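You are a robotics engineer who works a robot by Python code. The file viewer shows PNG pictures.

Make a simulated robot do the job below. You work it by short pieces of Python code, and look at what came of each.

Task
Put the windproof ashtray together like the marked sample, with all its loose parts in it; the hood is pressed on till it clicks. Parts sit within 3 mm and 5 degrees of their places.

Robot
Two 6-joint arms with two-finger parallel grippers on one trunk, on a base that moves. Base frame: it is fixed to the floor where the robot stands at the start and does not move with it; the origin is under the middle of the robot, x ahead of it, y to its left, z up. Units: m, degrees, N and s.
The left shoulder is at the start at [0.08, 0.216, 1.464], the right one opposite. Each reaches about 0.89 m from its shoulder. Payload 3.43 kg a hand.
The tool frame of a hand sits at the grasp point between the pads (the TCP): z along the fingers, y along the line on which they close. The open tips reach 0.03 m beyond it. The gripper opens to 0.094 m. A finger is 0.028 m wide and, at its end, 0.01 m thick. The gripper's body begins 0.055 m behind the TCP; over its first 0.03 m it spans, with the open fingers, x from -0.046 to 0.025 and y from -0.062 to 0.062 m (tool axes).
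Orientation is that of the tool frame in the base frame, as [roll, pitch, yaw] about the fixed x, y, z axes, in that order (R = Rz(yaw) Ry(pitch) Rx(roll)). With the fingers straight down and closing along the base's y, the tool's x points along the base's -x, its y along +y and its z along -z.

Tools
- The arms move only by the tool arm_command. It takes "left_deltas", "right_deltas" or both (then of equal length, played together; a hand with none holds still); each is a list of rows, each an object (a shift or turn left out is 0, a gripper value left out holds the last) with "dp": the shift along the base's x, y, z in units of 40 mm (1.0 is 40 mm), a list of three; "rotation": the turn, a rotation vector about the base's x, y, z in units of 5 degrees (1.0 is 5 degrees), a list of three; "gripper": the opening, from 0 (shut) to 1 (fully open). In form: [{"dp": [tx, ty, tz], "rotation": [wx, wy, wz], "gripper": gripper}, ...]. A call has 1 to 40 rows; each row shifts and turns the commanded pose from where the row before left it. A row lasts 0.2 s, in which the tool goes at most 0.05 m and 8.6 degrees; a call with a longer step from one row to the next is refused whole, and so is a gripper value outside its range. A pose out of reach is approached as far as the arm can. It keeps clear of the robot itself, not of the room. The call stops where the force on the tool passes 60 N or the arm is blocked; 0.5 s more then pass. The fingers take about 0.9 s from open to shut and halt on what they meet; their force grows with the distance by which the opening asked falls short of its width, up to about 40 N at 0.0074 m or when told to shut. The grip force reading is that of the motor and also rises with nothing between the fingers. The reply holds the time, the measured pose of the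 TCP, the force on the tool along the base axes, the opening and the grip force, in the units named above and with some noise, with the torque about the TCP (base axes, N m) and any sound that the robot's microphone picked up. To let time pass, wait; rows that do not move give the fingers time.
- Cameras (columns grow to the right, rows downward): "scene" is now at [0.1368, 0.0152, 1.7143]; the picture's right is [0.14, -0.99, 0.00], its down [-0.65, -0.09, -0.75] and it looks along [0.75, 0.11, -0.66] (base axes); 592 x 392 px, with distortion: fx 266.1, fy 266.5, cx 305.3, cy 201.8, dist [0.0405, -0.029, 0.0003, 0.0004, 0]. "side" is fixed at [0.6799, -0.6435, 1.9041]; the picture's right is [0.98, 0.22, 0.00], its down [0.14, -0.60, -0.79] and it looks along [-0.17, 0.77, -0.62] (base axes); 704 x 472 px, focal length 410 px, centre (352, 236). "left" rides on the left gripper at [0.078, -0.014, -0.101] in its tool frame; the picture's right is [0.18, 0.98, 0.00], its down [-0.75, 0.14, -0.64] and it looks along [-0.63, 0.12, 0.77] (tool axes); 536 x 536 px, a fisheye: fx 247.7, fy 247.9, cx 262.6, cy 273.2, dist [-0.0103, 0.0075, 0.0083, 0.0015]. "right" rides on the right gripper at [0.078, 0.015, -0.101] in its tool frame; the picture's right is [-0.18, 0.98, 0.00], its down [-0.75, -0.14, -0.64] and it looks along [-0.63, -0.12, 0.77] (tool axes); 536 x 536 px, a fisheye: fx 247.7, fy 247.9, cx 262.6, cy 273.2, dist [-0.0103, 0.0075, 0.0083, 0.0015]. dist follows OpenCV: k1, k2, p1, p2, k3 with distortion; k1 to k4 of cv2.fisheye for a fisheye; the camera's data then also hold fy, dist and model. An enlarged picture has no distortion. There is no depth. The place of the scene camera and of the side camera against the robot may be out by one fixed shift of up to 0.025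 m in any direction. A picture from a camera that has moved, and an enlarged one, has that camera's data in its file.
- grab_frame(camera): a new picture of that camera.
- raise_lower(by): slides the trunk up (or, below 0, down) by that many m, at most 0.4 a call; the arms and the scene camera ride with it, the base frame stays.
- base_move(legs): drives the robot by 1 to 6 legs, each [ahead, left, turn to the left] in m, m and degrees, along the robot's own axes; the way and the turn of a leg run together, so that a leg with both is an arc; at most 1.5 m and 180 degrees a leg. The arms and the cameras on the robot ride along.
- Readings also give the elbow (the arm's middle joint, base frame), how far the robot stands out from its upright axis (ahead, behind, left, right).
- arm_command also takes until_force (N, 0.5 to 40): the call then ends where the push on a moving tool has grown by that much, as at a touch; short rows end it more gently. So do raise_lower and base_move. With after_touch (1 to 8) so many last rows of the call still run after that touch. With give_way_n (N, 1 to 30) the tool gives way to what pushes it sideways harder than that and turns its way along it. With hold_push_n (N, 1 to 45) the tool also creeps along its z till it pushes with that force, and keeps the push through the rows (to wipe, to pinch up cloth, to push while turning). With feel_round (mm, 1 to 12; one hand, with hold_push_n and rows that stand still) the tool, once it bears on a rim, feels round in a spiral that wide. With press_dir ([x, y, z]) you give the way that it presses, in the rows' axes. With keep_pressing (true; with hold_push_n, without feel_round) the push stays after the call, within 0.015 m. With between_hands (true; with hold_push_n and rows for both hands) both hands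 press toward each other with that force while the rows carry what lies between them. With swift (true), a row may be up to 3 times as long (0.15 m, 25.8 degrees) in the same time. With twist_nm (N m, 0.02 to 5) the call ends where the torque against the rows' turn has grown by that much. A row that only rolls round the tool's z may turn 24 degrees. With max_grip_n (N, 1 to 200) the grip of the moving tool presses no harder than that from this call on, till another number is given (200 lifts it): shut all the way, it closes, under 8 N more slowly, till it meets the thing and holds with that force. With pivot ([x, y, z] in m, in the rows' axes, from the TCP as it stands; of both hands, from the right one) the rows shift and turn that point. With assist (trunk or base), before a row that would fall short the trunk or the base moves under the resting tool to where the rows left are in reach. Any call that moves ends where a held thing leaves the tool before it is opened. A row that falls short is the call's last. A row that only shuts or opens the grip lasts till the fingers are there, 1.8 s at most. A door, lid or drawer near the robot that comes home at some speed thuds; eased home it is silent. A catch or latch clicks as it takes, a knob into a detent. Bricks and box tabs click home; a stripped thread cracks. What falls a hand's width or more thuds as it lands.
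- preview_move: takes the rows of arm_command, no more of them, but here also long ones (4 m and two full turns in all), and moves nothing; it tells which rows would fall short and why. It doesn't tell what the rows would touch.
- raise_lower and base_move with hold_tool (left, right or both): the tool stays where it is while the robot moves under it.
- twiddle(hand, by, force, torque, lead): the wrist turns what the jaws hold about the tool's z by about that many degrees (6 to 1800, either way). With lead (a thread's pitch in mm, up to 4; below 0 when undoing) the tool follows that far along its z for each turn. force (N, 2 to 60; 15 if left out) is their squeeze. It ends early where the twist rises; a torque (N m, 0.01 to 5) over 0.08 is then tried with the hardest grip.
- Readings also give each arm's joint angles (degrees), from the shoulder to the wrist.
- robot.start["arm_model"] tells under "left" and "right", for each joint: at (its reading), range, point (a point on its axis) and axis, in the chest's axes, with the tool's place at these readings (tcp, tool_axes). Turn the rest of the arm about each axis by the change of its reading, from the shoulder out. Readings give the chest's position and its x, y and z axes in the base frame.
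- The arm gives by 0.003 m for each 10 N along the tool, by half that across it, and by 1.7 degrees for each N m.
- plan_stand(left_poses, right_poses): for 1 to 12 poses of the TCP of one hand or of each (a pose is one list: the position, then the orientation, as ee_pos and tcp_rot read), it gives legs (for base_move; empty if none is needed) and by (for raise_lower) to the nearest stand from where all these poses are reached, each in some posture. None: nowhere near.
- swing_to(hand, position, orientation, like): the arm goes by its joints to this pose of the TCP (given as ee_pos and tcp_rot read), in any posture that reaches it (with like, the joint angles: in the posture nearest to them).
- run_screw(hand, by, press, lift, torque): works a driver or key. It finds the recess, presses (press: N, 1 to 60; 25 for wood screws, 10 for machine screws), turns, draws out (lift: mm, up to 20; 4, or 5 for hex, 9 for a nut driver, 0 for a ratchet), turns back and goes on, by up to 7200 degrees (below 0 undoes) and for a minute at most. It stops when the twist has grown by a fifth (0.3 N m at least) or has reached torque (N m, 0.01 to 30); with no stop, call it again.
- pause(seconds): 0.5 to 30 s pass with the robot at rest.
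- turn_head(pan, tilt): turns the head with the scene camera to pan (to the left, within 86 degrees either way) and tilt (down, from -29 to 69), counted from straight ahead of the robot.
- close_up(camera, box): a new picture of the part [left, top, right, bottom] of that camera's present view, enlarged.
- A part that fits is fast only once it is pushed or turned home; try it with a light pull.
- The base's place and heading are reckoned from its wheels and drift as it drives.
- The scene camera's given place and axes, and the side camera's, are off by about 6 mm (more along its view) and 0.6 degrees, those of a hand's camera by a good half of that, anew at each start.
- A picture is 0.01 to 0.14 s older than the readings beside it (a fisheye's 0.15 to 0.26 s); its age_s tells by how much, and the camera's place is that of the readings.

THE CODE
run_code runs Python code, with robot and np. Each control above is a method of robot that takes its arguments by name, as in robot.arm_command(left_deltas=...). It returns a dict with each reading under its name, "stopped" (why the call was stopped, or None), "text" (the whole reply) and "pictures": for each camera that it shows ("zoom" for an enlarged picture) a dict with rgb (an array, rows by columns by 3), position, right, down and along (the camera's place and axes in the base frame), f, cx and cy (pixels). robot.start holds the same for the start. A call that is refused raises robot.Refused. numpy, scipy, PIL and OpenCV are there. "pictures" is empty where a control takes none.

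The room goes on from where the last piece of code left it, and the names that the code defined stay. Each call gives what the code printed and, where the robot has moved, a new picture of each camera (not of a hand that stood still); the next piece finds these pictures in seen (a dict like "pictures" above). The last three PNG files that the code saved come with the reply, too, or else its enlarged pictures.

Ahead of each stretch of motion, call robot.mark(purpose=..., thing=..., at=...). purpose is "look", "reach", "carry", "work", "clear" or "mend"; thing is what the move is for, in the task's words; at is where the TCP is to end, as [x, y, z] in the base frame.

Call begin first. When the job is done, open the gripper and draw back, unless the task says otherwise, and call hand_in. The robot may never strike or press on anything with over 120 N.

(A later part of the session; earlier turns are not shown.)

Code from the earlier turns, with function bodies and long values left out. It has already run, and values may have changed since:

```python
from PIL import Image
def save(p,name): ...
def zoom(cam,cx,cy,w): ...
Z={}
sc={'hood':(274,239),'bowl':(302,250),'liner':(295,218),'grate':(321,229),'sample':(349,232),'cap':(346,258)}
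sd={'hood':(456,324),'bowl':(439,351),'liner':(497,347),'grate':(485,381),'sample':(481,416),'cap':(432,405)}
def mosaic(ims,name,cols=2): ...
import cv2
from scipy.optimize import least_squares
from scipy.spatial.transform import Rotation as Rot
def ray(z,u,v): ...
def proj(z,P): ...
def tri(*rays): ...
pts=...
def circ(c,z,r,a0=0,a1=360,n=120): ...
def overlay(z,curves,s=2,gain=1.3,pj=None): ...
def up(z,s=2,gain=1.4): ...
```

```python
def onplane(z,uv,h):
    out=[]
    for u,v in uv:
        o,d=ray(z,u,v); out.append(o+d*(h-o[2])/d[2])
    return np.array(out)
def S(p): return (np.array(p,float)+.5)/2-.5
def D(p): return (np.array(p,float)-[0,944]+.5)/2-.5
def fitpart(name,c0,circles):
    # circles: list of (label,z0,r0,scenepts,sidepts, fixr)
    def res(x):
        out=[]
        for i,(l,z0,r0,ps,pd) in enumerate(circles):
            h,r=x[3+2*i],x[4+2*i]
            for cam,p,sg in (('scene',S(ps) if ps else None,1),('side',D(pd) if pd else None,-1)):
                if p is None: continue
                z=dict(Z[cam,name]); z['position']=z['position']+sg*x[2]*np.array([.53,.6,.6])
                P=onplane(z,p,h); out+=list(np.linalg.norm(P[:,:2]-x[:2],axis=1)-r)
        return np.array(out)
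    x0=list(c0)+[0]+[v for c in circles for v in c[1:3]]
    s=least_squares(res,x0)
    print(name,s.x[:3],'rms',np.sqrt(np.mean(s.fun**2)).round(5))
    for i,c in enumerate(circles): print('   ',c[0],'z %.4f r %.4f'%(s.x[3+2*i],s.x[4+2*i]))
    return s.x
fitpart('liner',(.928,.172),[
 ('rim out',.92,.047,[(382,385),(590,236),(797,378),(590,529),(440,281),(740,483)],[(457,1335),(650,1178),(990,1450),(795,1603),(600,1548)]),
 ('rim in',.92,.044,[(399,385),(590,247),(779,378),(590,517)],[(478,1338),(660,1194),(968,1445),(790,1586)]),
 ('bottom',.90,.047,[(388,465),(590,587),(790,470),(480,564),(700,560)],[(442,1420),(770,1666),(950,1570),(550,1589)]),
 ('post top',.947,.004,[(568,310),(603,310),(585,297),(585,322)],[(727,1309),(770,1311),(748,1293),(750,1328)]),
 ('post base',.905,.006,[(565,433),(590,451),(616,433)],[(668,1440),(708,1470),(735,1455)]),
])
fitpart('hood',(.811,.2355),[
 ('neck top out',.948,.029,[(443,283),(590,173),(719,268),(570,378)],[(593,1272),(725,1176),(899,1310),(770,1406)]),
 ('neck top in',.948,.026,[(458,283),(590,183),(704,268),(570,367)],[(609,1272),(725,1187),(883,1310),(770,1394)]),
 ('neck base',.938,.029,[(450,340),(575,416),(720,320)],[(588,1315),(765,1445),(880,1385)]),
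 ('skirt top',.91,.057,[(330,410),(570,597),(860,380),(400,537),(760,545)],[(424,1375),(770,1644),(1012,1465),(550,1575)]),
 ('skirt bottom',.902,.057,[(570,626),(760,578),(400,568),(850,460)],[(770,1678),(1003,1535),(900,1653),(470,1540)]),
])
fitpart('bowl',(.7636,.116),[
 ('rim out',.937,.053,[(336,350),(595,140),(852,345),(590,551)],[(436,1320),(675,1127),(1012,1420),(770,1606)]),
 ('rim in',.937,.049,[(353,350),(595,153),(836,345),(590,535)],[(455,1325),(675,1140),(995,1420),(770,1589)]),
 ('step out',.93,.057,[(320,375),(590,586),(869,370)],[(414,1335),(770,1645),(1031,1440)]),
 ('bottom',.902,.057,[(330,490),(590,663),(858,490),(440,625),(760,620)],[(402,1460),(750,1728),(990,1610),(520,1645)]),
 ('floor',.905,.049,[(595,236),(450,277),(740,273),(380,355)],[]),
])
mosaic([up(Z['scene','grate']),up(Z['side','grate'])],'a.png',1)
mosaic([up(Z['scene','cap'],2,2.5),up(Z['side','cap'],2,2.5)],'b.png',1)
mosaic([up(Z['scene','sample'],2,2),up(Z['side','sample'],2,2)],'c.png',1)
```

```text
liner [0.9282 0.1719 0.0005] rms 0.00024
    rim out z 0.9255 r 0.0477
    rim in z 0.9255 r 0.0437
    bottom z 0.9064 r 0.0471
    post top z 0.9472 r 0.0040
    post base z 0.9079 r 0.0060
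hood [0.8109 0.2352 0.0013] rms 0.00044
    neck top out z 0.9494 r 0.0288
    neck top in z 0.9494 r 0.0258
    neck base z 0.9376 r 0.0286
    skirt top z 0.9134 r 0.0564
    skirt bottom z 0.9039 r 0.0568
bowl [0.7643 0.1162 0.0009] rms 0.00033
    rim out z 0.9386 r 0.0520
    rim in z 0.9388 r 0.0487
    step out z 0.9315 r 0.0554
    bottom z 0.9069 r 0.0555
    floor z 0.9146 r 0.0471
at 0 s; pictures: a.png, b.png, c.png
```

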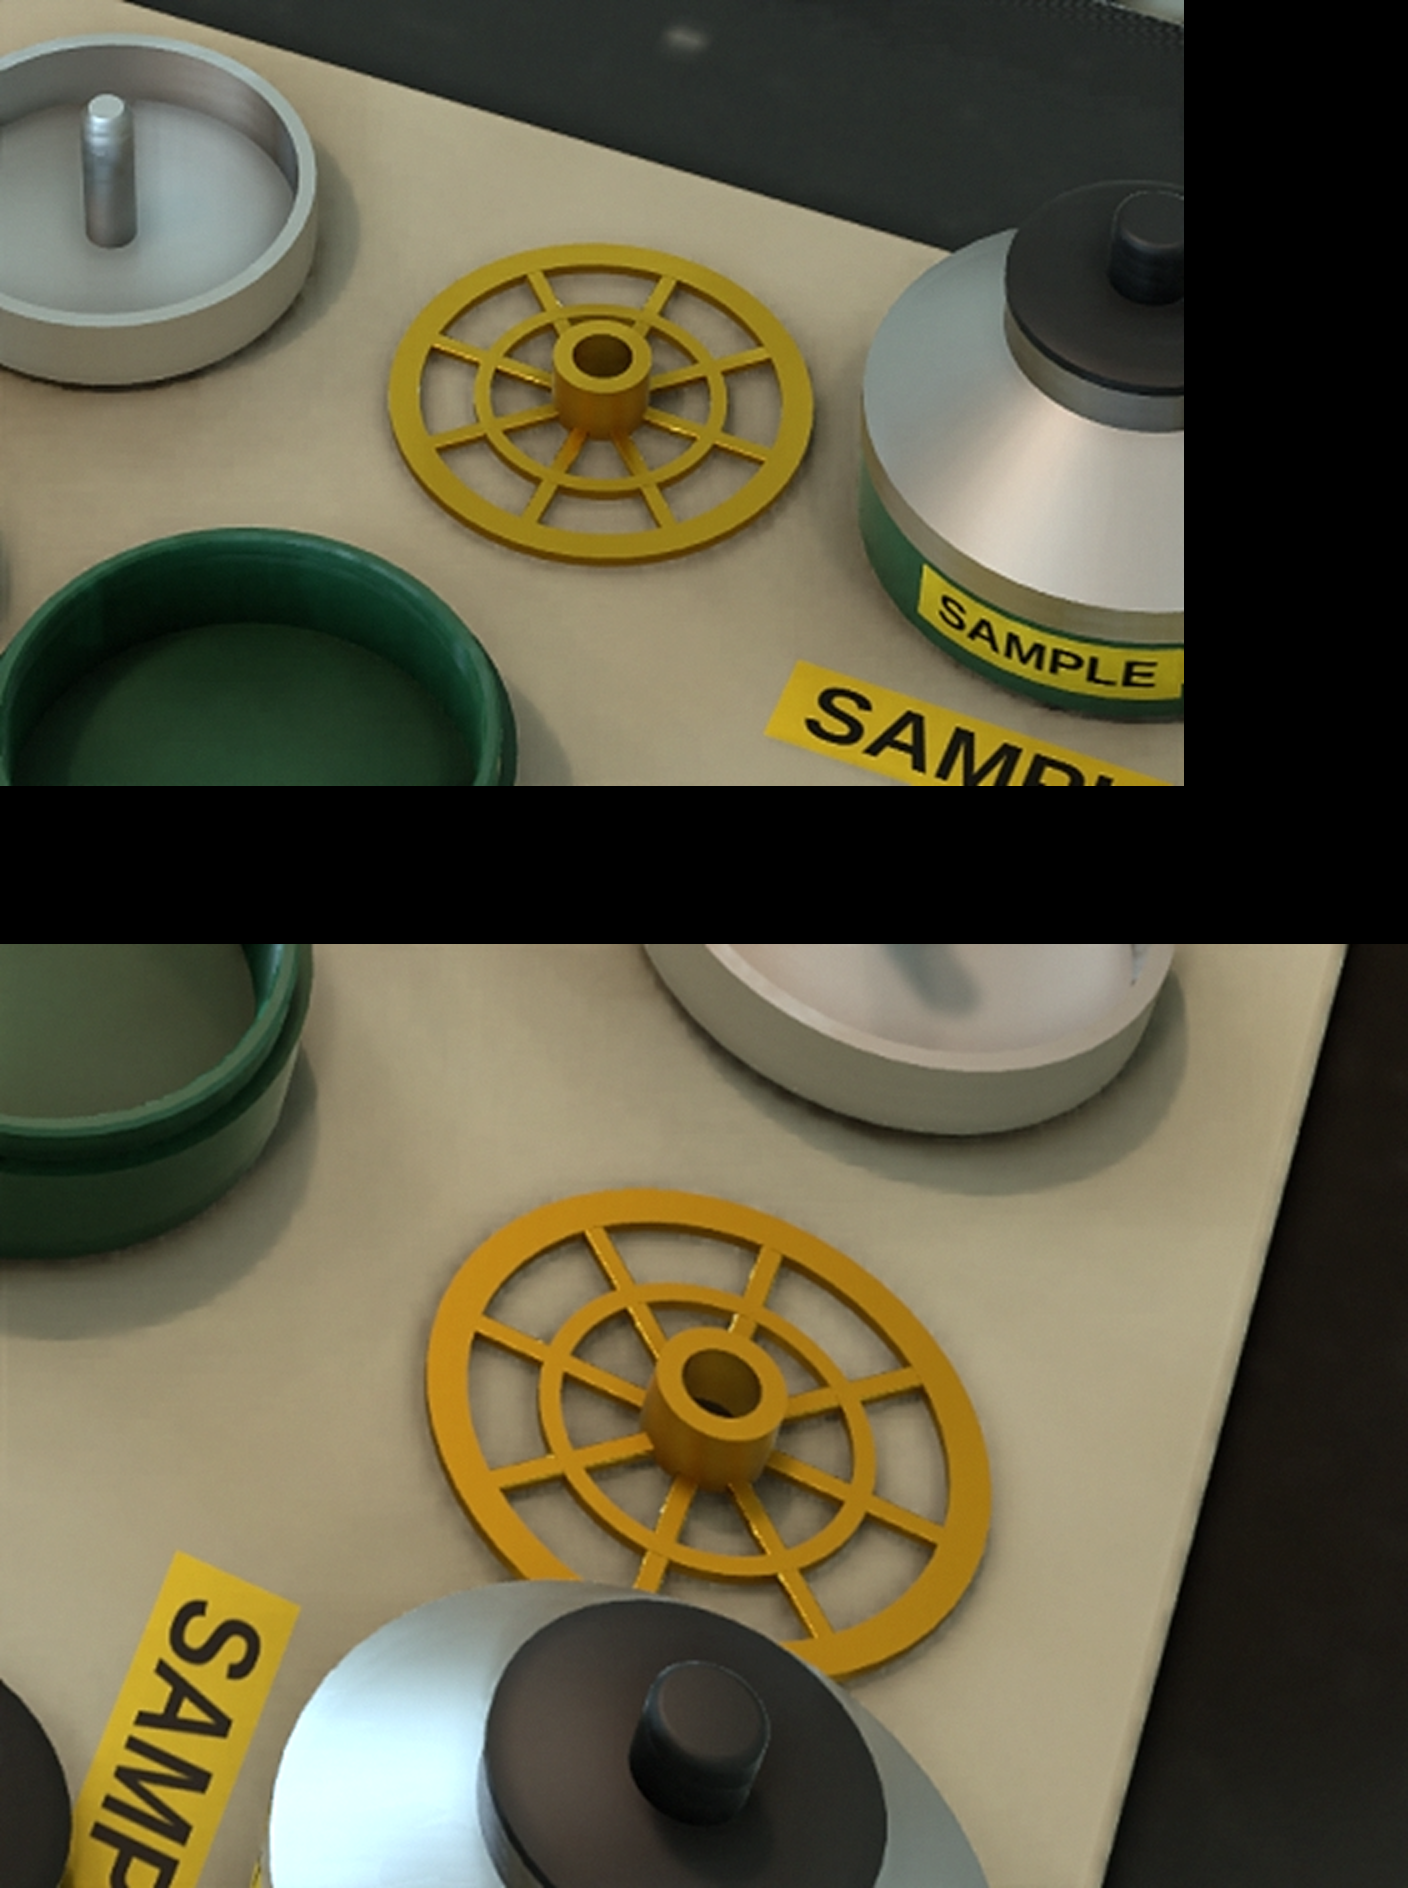

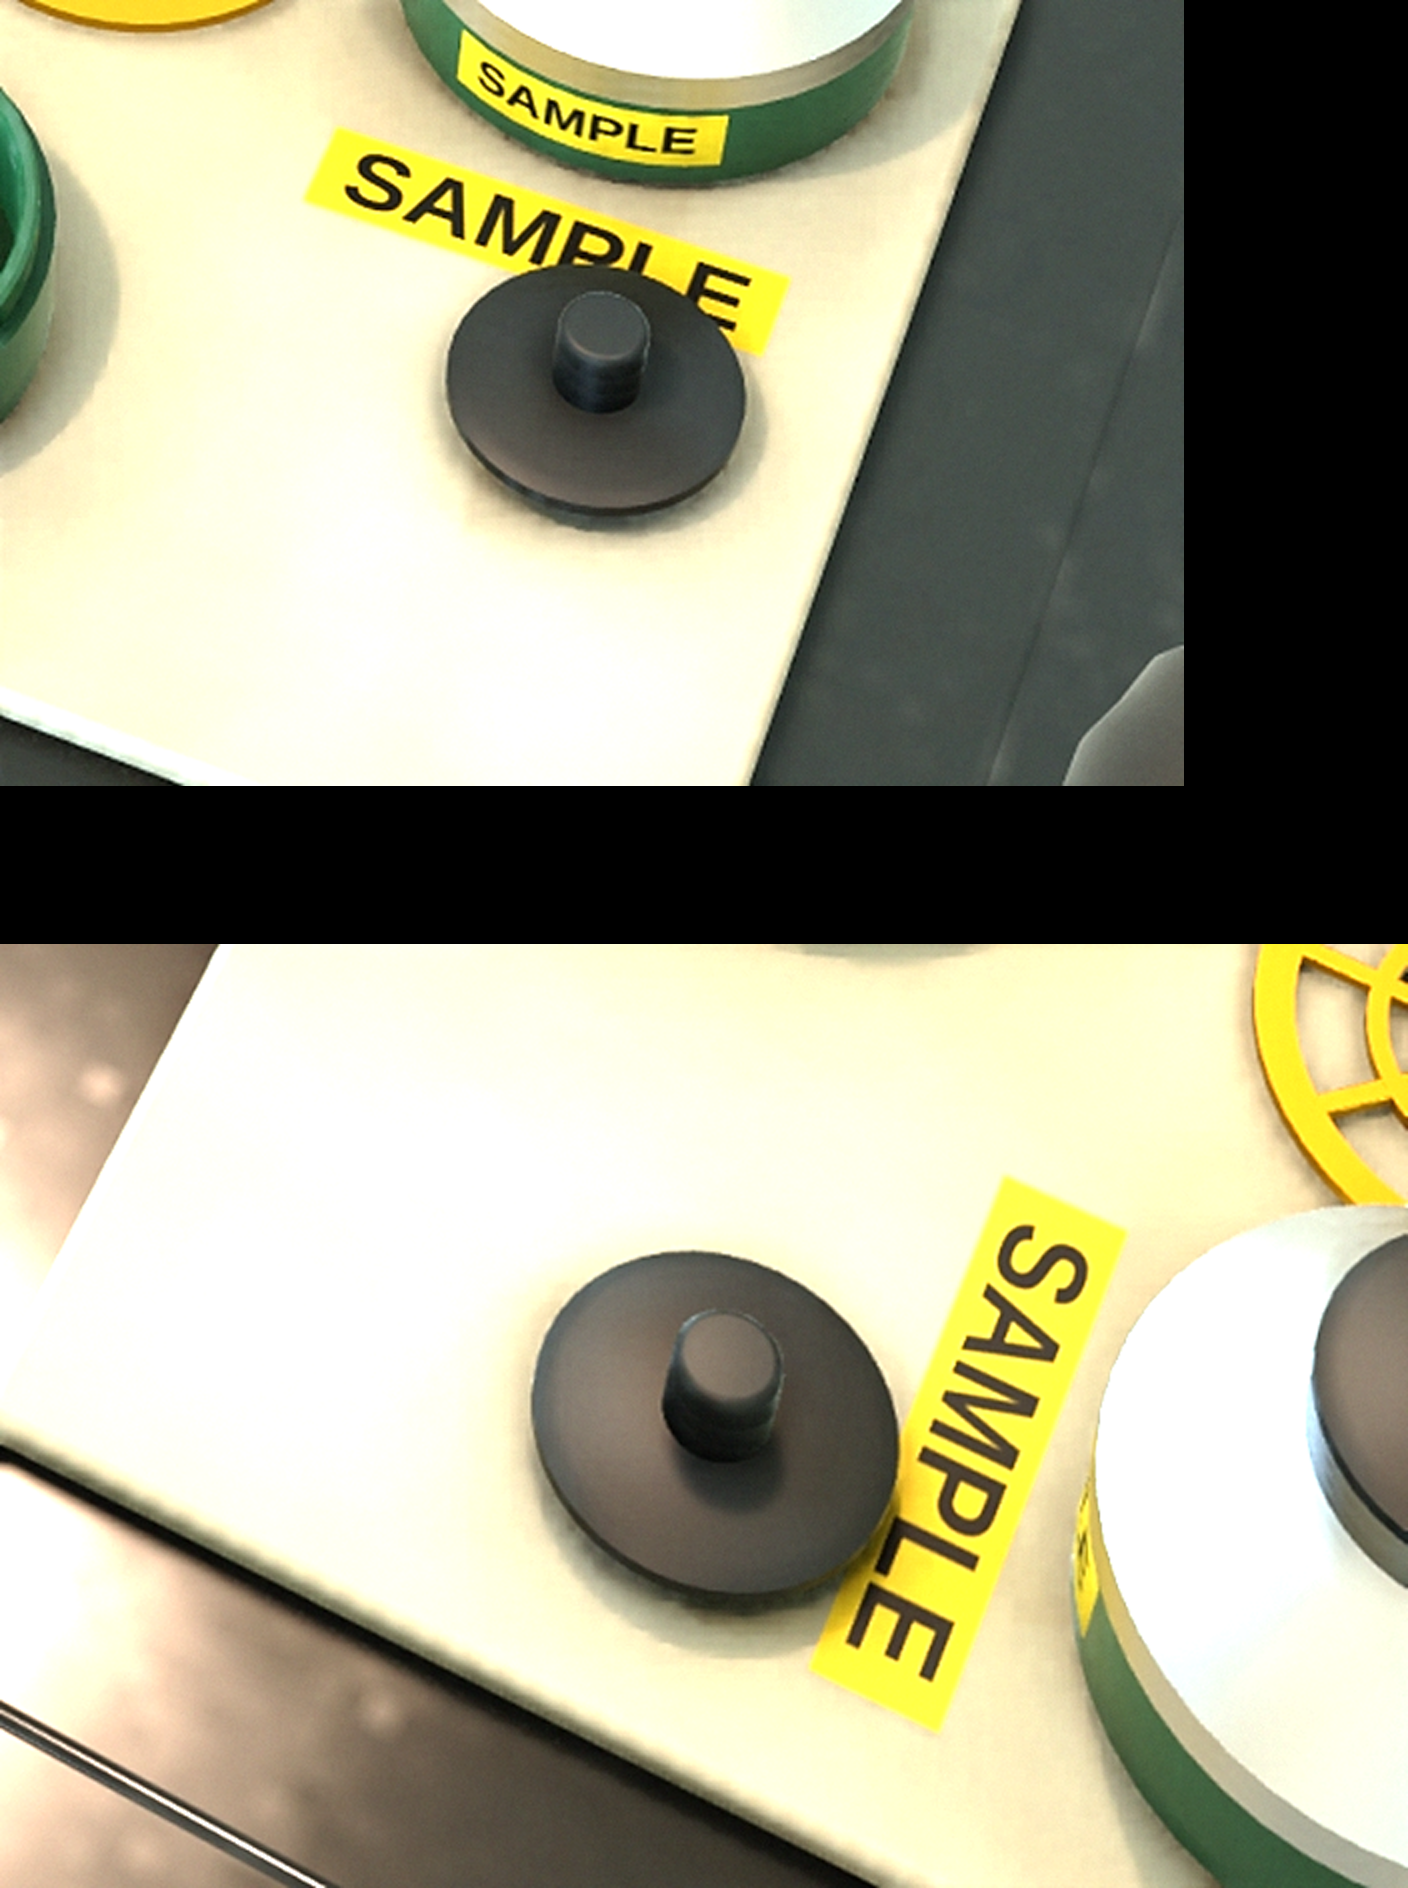

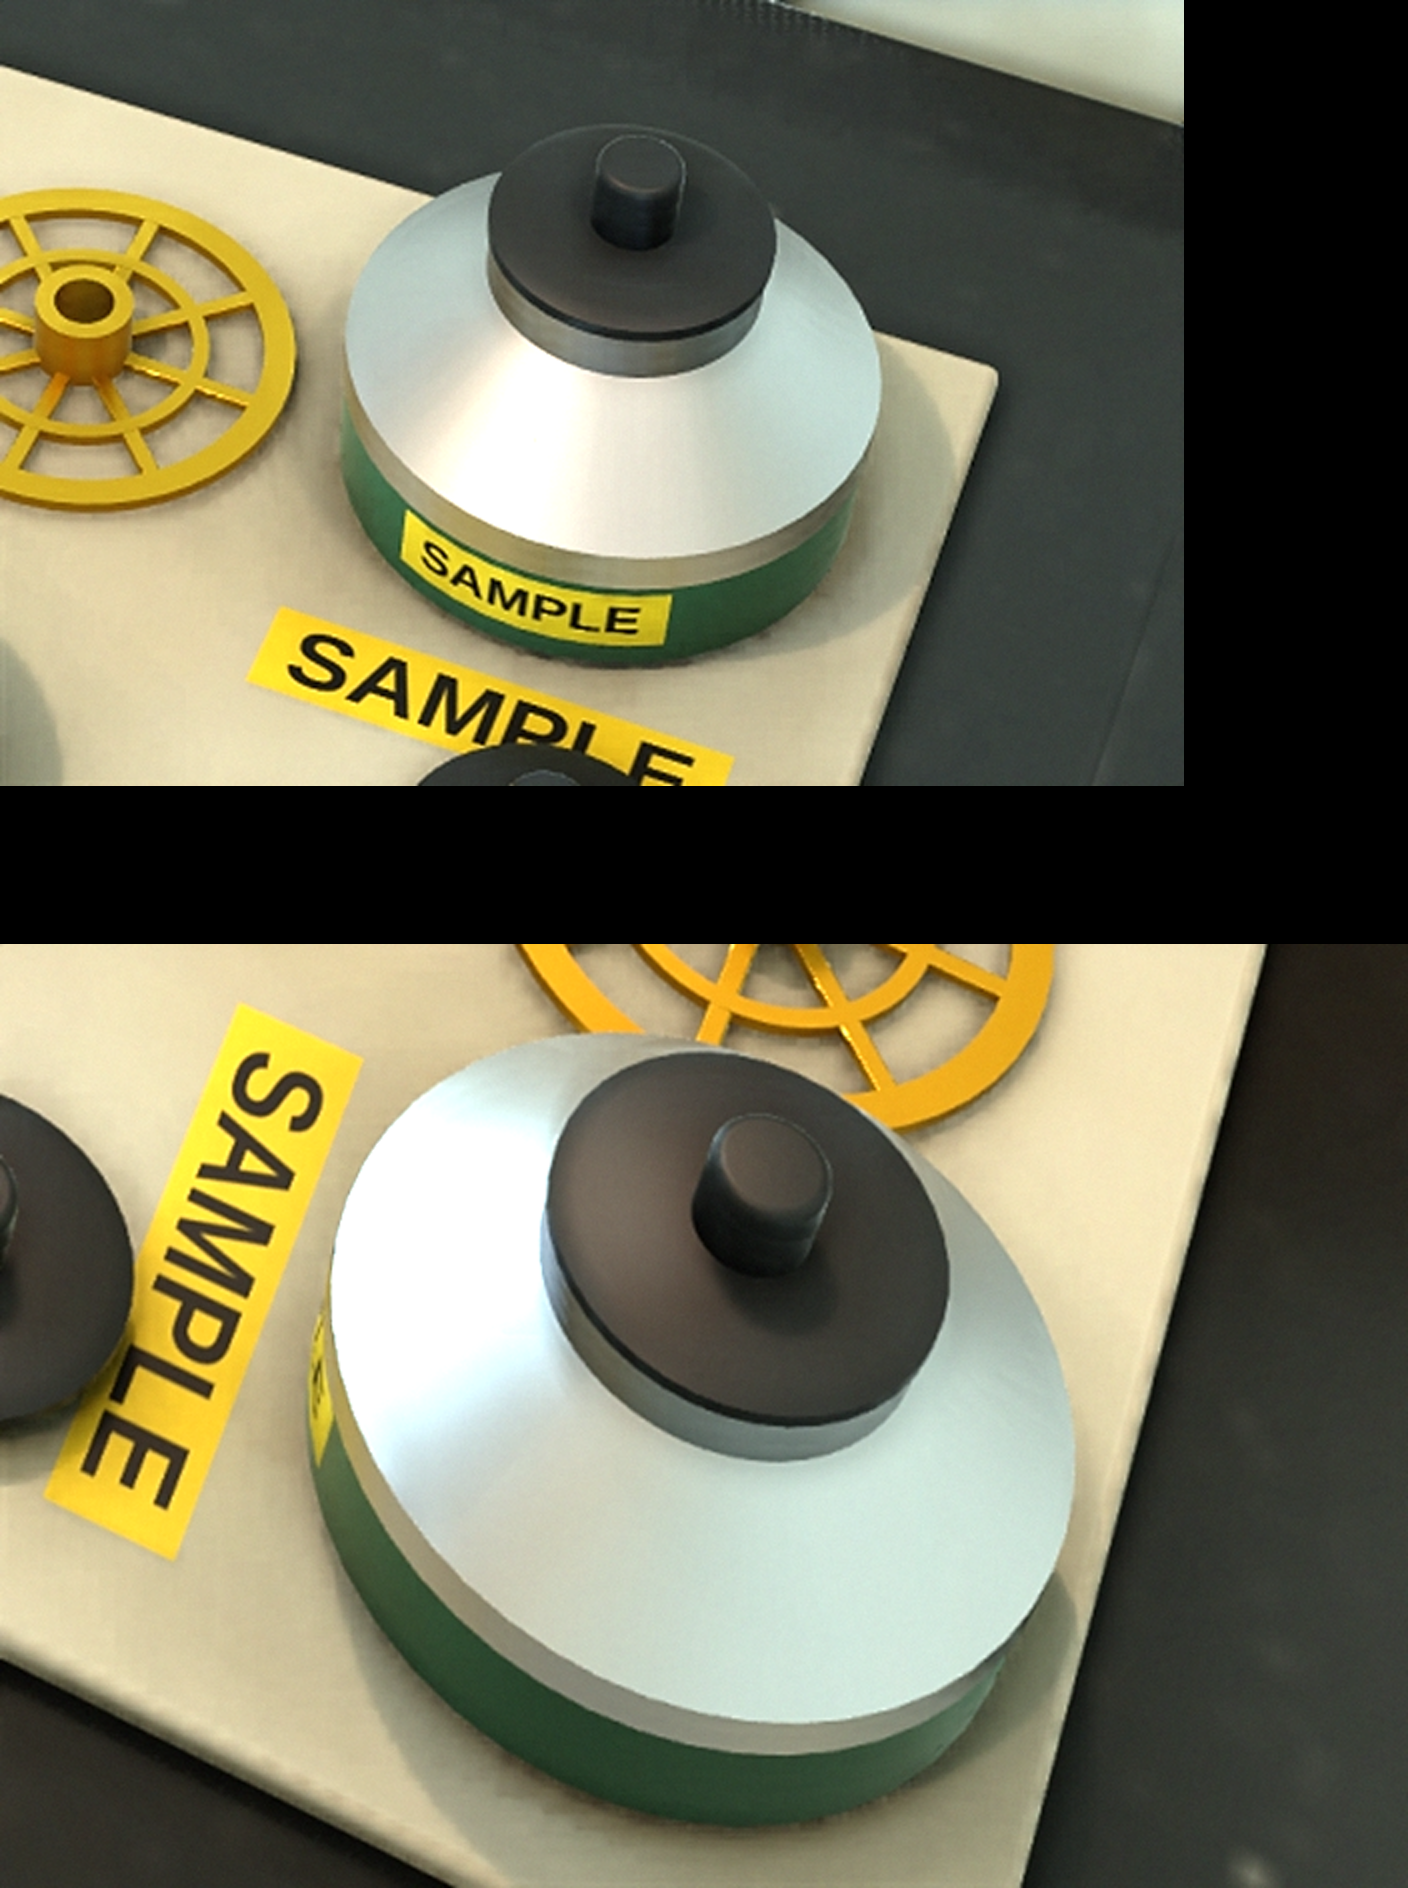

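```python
fitpart('grate',(.8925,.055),[
 ('disc out',.906,.047,[(389,398),(600,242),(813,400),(605,558)],[(429,1375),(645,1188),(992,1500),(850,1667)]),
 ('hub out',.92,.011,[(554,356),(652,356),(602,320),(602,393)],[(657,1375),(787,1392),(715,1327),(728,1440)]),
 ('hub in',.92,.007,[(572,356),(633,356),(602,334),(602,378)],[(682,1378),(762,1388),(718,1347),(726,1418)]),
 ('hub base',.906,.011,[(552,402),(600,438),(649,404)],[(641,1422),(712,1490),(771,1452)]),
])
fitpart('cap',(.7576,-.0486),[
 ('disc',.915,.029,[(446,382),(590,264),(746,392),(605,508)],[(533,1400),(693,1251),(900,1445),(740,1592)]),
 ('knob top',.932,.009,[(557,326),(651,330),(604,291),(604,364)],[(674,1355),(783,1365),(724,1309),(732,1408)]),
 ('knob base',.917,.009,[(553,375),(600,413),(644,380)],[(662,1408),(722,1462),(774,1425)]),
])
fitpart('sample',(.872,-.058),[
 ('disc',.98,.029,[(489,222),(625,123),(777,237),(645,332)],[(547,1215),(705,1051),(950,1275),(790,1415)]),
 ('knob top',.997,.009,[(594,166),(686,172),(640,135),(640,202)],[(708,1165),(833,1180),(760,1114),(775,1228)]),
 ('neck base',.966,.029,[(488,275),(640,378),(760,315)],[(542,1265),(780,1461),(900,1410)]),
 ('skirt top',.94,.057,[(345,335),(640,558),(881,380),(430,202)],[(331,1290),(790,1724),(1075,1450),(610,1032)]),
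 ('skirt bottom',.93,.057,[(640,589),(400,500),(830,515)],[(790,1755),(450,1590),(980,1690)]),
 ('bottom',.903,.056,[(342,460),(630,668),(840,560),(450,622)],[(308,1420),(750,1826),(950,1745),(480,1722)]),
])
for n,p,q in [('sample',(281,607),(363,1058)),('sample',(247,681),(240,1003)),('cap',(790,279),(938,1732)),('cap',(762,356),(810,1668))]:
    print(tri(ray(Z['scene',n],*S(p)),ray(Z['side',n],*D(q))))
down=[180,0,180]
P=[[.928,.172,.95],[.928,.172,1.06],[.8925,.055,.93],[.764,.116,.95],[.764,.116,1.08],[.811,.235,.96],[.7576,-.0486,.94]]
print(robot.plan_stand(left_poses=[p+down for p in P])['text'])
print(robot.plan_stand(right_poses=[p+down for p in P])['text'])
z1=robot.close_up(camera='scene',box=[130,160,480,392])['pictures']['zoom']
z2=robot.close_up(camera='side',box=[140,170,590,472])['pictures']['zoom']
Image.fromarray(up(z1,2,1.8)).save('a.png');Image.fromarray(up(z2,2,1.6)).save('b.png')
```

```text
grate [0.8925 0.0549 0.0002] rms 0.00019
    disc out z 0.9074 r 0.0475
    hub out z 0.9198 r 0.0110
    hub in z 0.9199 r 0.0068
    hub base z 0.9049 r 0.0109
cap [ 0.7579 -0.049   0.    ] rms 0.00017
    disc z 0.9138 r 0.0298
    knob top z 0.9317 r 0.0089
    knob base z 0.9164 r 0.0091
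sample [ 0.8725 -0.0586 -0.    ] rms 0.0005
    disc z 0.9798 r 0.0300
    knob top z 0.9963 r 0.0095
    neck base z 0.9649 r 0.0289
    skirt top z 0.9408 r 0.0567
    skirt bottom z 0.9317 r 0.0567
    bottom z 0.9044 r 0.0551
(array([0.8246, 0.0062, 0.9044]), [array([0.0002, 0.0002, 0.0001]), array([-0.0002, -0.0002, -0.0001])])
(array([0.8038, 0.012 , 0.9043]), [array([0.0002, 0.0002, 0.0002]), array([-0.0002, -0.0002, -0.0002])])
(array([ 0.7971, -0.0888,  0.9041]), [array([-0.0002, -0.0002, -0.0002]), array([0.0002, 0.0002, 0.0002])])
(array([ 0.7765, -0.083 ,  0.9044]), [array([-0.0001, -0.0001, -0.0001]), array([0.0001, 0.0001, 0.0001])])
legs: None
by: None
legs: None
by: None
at 0 s; pictures: scene, side, a.png, b.png
```

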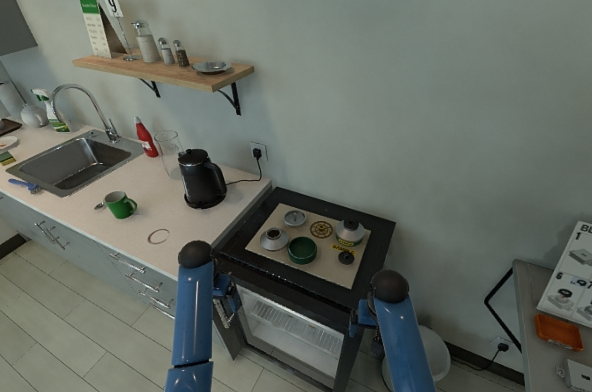

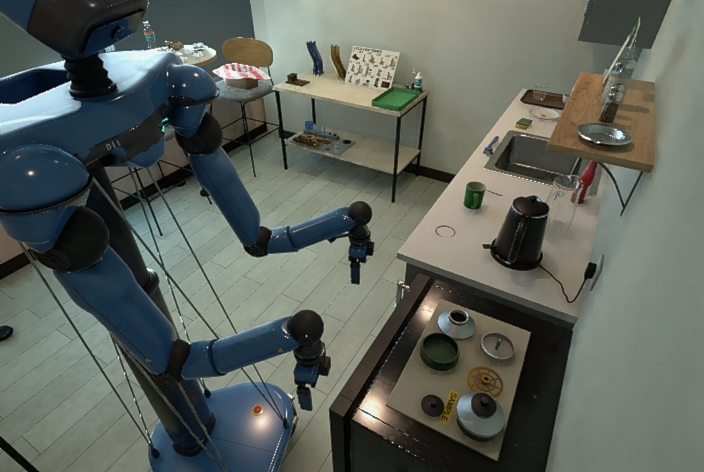

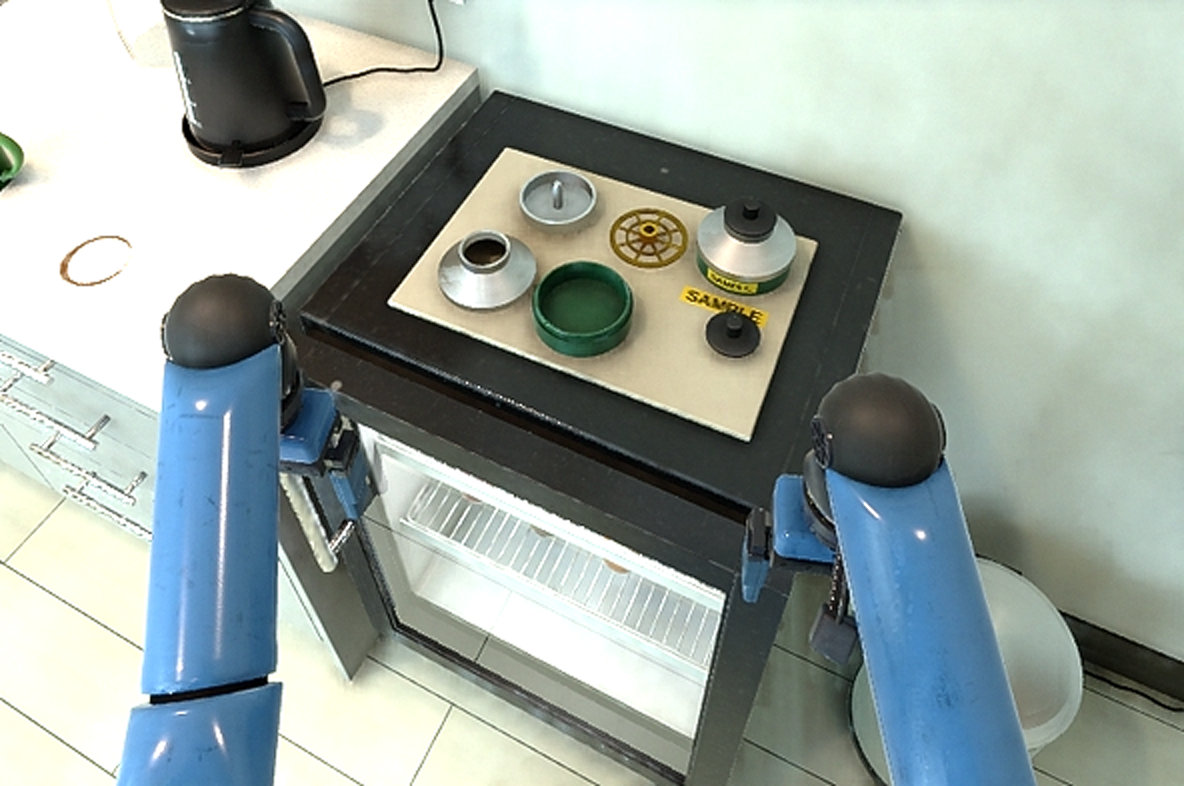

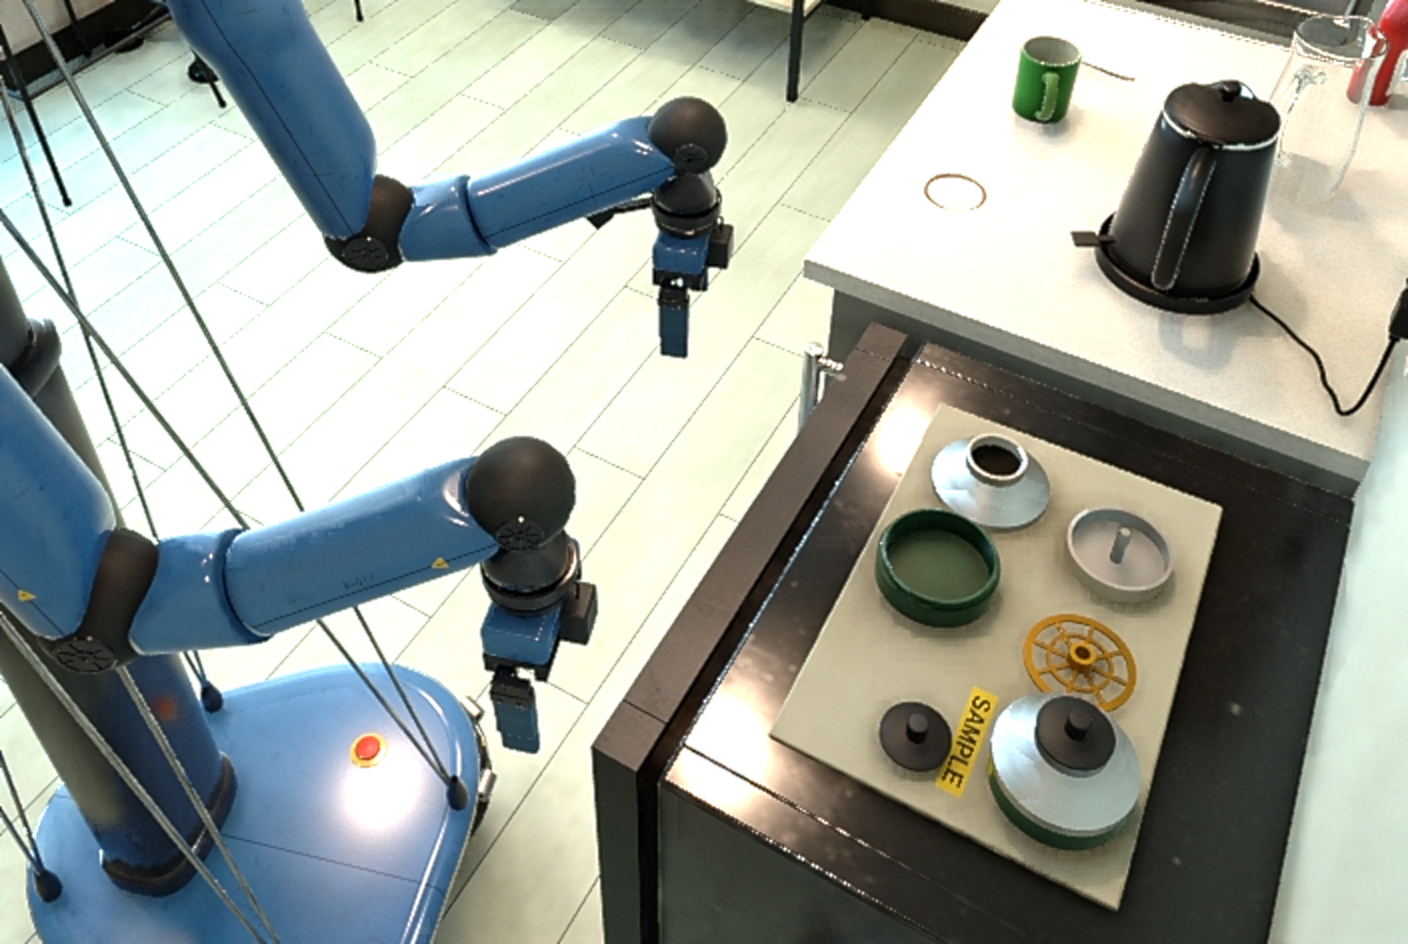

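```python
print('door top front',onplane(z2,S([(593,748),(872,322)]),0.898))
print('door top front scene',onplane(z1,S([(330,395),(728,590)]),0.898))
print('counter corner',tri(ray(z1,*S((478,69))),ray(z2,*S((1368,463)))))
print('counter front',onplane(z2,S([(805,260),(998,0)]),0.93))
print('handle',onplane(z2,S([(813,348)]),0.8),onplane(z2,S([(813,348)]),0.75))
for h in (.1,.2,.25): print('base',h,onplane(z2,S([(380,663),(440,685),(480,705),(495,775),(478,830),(440,930)]),h))
print('kettle',onplane(z2,S([(1178,265)]),.95))
print('wall',onplane(z2,S([(1352,500),(1272,940)]),.9))
for p in P:
    print(p,robot.plan_stand(left_poses=[p+down])['text'].replace('\n',' '),'|',robot.plan_stand(right_poses=[p+down])['text'].replace('\n',' '))
def fray(z,u,v):
    K=np.array([[z['f'],0,z['cx']],[0,z['fy'],z['cy']],[0,0,1]])
    q=cv2.fisheye.undistortPoints(np.array([[[u,v]]],float),K,np.array(z['dist']))[0,0]
    d=z['along']+q[0]*z['right']+q[1]*z['down']
    return np.array(z['position']),d/np.linalg.norm(d)
sp=robot.start['pictures']
print('estop',tri(fray(sp['right'],326,9),fray(sp['left'],224,2),ray(z2,*S((368,748)))))
for uv in [(200,66),(232,68),(275,61),(335,55),(364,42)]:
    o,d=fray(sp['right'],*uv); print([o+d*(h-o[2])/d[2] for h in (.08,.2)])
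```

```text
door top front [[ 0.499  -0.1097  0.898 ]
 [ 0.675   0.4568  0.898 ]]
door top front scene [[ 0.6325  0.3609  0.898 ]
 [ 0.4924 -0.0529  0.898 ]]
counter corner (array([1.1725, 0.3317, 0.9245]), [array([0.0001, 0.0002, 0.0002]), array([-0.0001, -0.0002, -0.0002])])
counter front [[0.5884 0.5107 0.93  ]
 [0.7963 1.1975 0.93  ]]
handle [[0.6084 0.5014 0.8   ]] [[0.6051 0.5532 0.75  ]]
base 0.1 [[-0.0079  0.3758  0.1   ]
 [ 0.0975  0.3607  0.1   ]
 [ 0.169   0.3425  0.1   ]
 [ 0.227   0.242   0.1   ]
 [ 0.2295  0.1602  0.1   ]
 [ 0.2244  0.0228  0.1   ]]
base 0.2 [[ 0.0302  0.3193  0.2   ]
 [ 0.1298  0.3051  0.2   ]
 [ 0.1973  0.2878  0.2   ]
 [ 0.2521  0.1929  0.2   ]
 [ 0.2544  0.1157  0.2   ]
 [ 0.2497 -0.0141  0.2   ]]
base 0.25 [[ 0.0493  0.2911  0.25  ]
 [ 0.1459  0.2772  0.25  ]
 [ 0.2115  0.2605  0.25  ]
 [ 0.2646  0.1684  0.25  ]
 [ 0.2669  0.0934  0.25  ]
 [ 0.2623 -0.0326  0.25  ]]
kettle [[1.0072 0.5723 0.95  ]]
wall [[ 1.1602  0.3026  0.9   ]
 [ 1.025  -0.1444  0.9   ]]
[0.928, 0.172, 0.95] legs: [[0.225, 0.3, 0.0], [0.0, 0.0, -60.0]] by: -0.1 | legs: [[0.225, 0.3, 0.0], [0.0, 0.0, 30.0]] by: -0.1
[0.928, 0.172, 1.06] legs: [[0.15, 0.075, 0.0], [0.0, 0.0, -60.0]] by: 0.0 | legs: [[0.225, 0.3, 0.0], [0.0, 0.0, 30.0]] by: 0.0
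[0.8925, 0.055, 0.93] legs: [[0.15, 0.0, 0.0], [0.0, 0.0, -60.0]] by: -0.1 | legs: [[0.225, 0.225, 0.0], [0.0, 0.0, 30.0]] by: -0.1
[0.764, 0.116, 0.95] legs: [[0.15, 0.075, 0.0], [0.0, 0.0, -15.0]] by: -0.1 | legs: [[0.15, 0.15, 0.0], [0.0, 0.0, 15.0]] by: -0.1
[0.764, 0.116, 1.08] legs: [[0.15, -0.075, 0.0]] by: 0.0 | legs: [[0.15, 0.075, 0.0], [0.0, 0.0, 15.0]] by: 0.0
[0.811, 0.235, 0.96] legs: [[0.15, -0.075, 0.0], [0.0, 0.0, -30.0]] by: -0.1 | legs: [[0.225, 0.375, 0.0]] by: -0.1
[0.7576, -0.0486, 0.94] legs: [[0.15, -0.075, 0.0], [0.0, 0.0, -15.0]] by: -0.1 | legs: [[0.15, 0.0, 0.0], [0.0, 0.0, 15.0]] by: -0.1
estop (array([0.0947, 0.1427, 0.2946]), [array([-0.0001,  0.0033,  0.001 ]), array([ 0.0051, -0.0011, -0.0017]), array([-0.005 , -0.0023,  0.0007])])
[array([ 0.1728, -0.2988,  0.08  ]), array([ 0.1959, -0.2751,  0.2   ])]
[array([ 0.2146, -0.1834,  0.08  ]), array([ 0.2328, -0.1732,  0.2   ])]
[array([ 0.2183, -0.0222,  0.08  ]), array([ 0.236, -0.031,  0.2  ])]
[array([0.2144, 0.2074, 0.08  ]), array([0.2327, 0.1716, 0.2   ])]
[array([0.16  , 0.3321, 0.08  ]), array([0.1846, 0.2816, 0.2   ])]
at 0 s; pictures: scene, side
```

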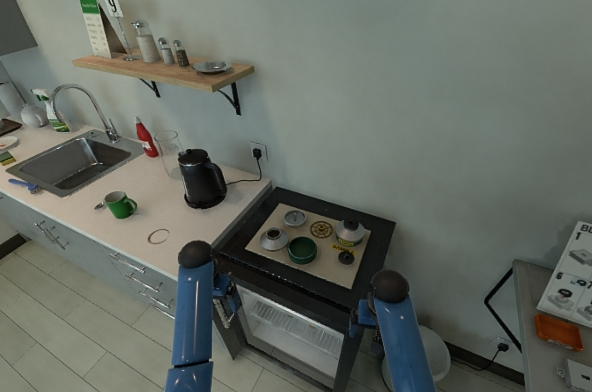

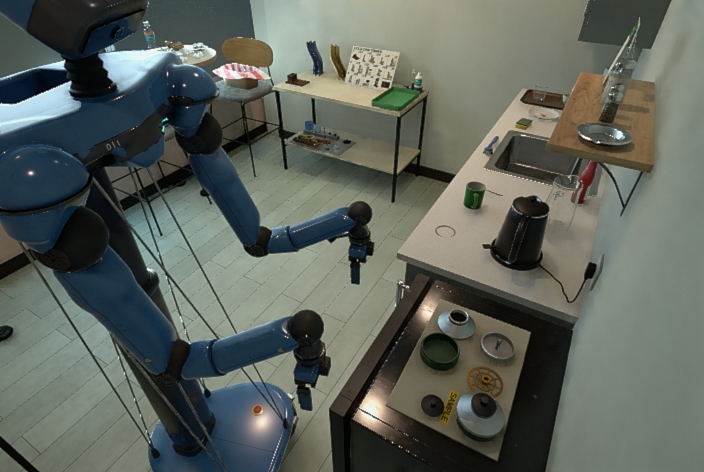

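```python
st=robot.start
def Rof(rpy): return Rot.from_euler('xyz',rpy,degrees=True).as_matrix()
def fingers(st,h):
    R=Rof(st[h+'_tcp_rot']);p=np.array(st[h+'_ee_pos']);g=st[h+'_finger_gap']/2
    out=[]
    for s in (-1,1):
        c=[[-.014,s*g,.03],[.014,s*g,.03],[.014,s*(g+.01),.03],[-.014,s*(g+.01),.03],[-.014,s*g,.03]]
        L=[np.linspace(c[i],c[i+1],12) for i in range(4)]+[np.linspace([x,s*g,.03],[x,s*g,-.03],15) for x in(-.014,.014)]
        out.append(np.concatenate(L)@R.T+p)
    return out
ims=[];G0={}
for cam in ('side','scene'):
    for h in ('left','right'):
        uv=proj(sp[cam],np.array(st[h+'_ee_pos']))[0]
        z=zoom(cam,uv[0],uv[1],120 if cam=='side' else 100);G0[cam,h]=z
        ims.append(overlay(z,fingers(st,h),1,2))
mosaic(ims,'a.png')
sh=np.array([.0797,.2156]);p0=np.array(st['left_ee_pos']);u=(p0[:2]-sh)/np.linalg.norm(p0[:2]-sh)
for r,zz in [(.44,1.02),(.44,1.04),(.44,1.06),(.46,1.05),(.46,1.08),(.58,.94),(.6,.94),(.61,.94),(.62,.94),(.63,.94)]:
    d=np.r_[sh+u*r,zz]-p0
    print(r,zz,robot.preview_move(left_deltas=[{'dp':list(d/.04)}])['text'])
HL0=robot.close_up(camera='left',box=[0,270,130,400])['pictures']['zoom']
HR0=robot.close_up(camera='right',box=[405,295,505,395])['pictures']['zoom']
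print({k:v for k,v in HL0.items() if k!='rgb'})
mosaic([overlay(HL0,[circ((.8725,-.0586),.9798,.03),circ((.8725,-.0586),.9408,.0567),circ((.7579,-.049),.9138,.03)],1,2),overlay(HR0,[circ((.8109,.2352),.9494,.0288),circ((.8109,.2352),.9134,.0565),circ((.7643,.1162),.9386,.052)],1,2)],'b.png')
```

```text
0.44 1.02 every row is in reach
0.44 1.04 left hand would fall short: row 1 (row 1: joint 5 at its end (1 is at the shoulder); short by 0.031 m and 0.0 degrees; no clear posture reaches the last pose from here; it does with the base -0.071 m ahead and 0.071 to the left; it does with the tool turned by [15.0, 0.0, 0.0] degrees about the base axes; with assist the robot looks for a place from which the rows are in reach)
0.44 1.06 left hand would fall short: row 1 (row 1: joint 5 at its end (1 is at the shoulder); short by 0.053 m and 0.0 degrees; no clear posture reaches the last pose from here; it does with the base -0.1 m ahead and 0.0 to the left; it does with the tool turned by [11.0, -11.0, 0.0] degrees about the base axes; with assist the robot looks for a place from which the rows are in reach)
0.46 1.05 left hand would fall short: row 1 (row 1: joint 5 at its end (1 is at the shoulder); short by 0.045 m and 0.0 degrees; no clear posture reaches the last pose from here; it does with the base -0.071 m ahead and 0.071 to the left; it does with the tool turned by [15.0, 0.0, 0.0] degrees about the base axes; with assist the robot looks for a place from which the rows are in reach)
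0.46 1.08 left hand would fall short: row 1 (row 1: joint 5 at its end (1 is at the shoulder); short by 0.079 m and 0.0 degrees; no clear posture reaches the last pose from here; it does with the base -0.1 m ahead and 0.0 to the left; it does with the tool turned by [11.0, -11.0, 0.0] degrees about the base axes; with assist the robot looks for a place from which the rows are in reach)
0.58 0.94 every row is in reach
0.6 0.94 every row is in reach
0.61 0.94 every row is in reach
0.62 0.94 left hand would fall short: row 1 (row 1: the arm is stretched; short by 0.012 m and 0.0 degrees; the last pose is in reach with the trunk moved by -0.05 m; with assist the robot looks for a place from which the rows are in reach)
0.63 0.94 left hand would fall short: row 1 (row 1: the arm is stretched; short by 0.021 m and 0.0 degrees; the last pose is in reach with the trunk moved by -0.05 m; with assist the robot looks for a place from which the rows are in reach)
{'position': array([0.393 , 0.311 , 1.1007]), 'right': array([-0.185 ,  0.9827,  0.0015]), 'down': array([0.7544, 0.141 , 0.6412]), 'along': array([ 0.6299,  0.1198, -0.7674]), 'f': 247.5, 'cx': 530.6, 'cy': 5.1, 'age_s': 0.208}
at 0 s; pictures: scene, side, a.png, b.png
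```

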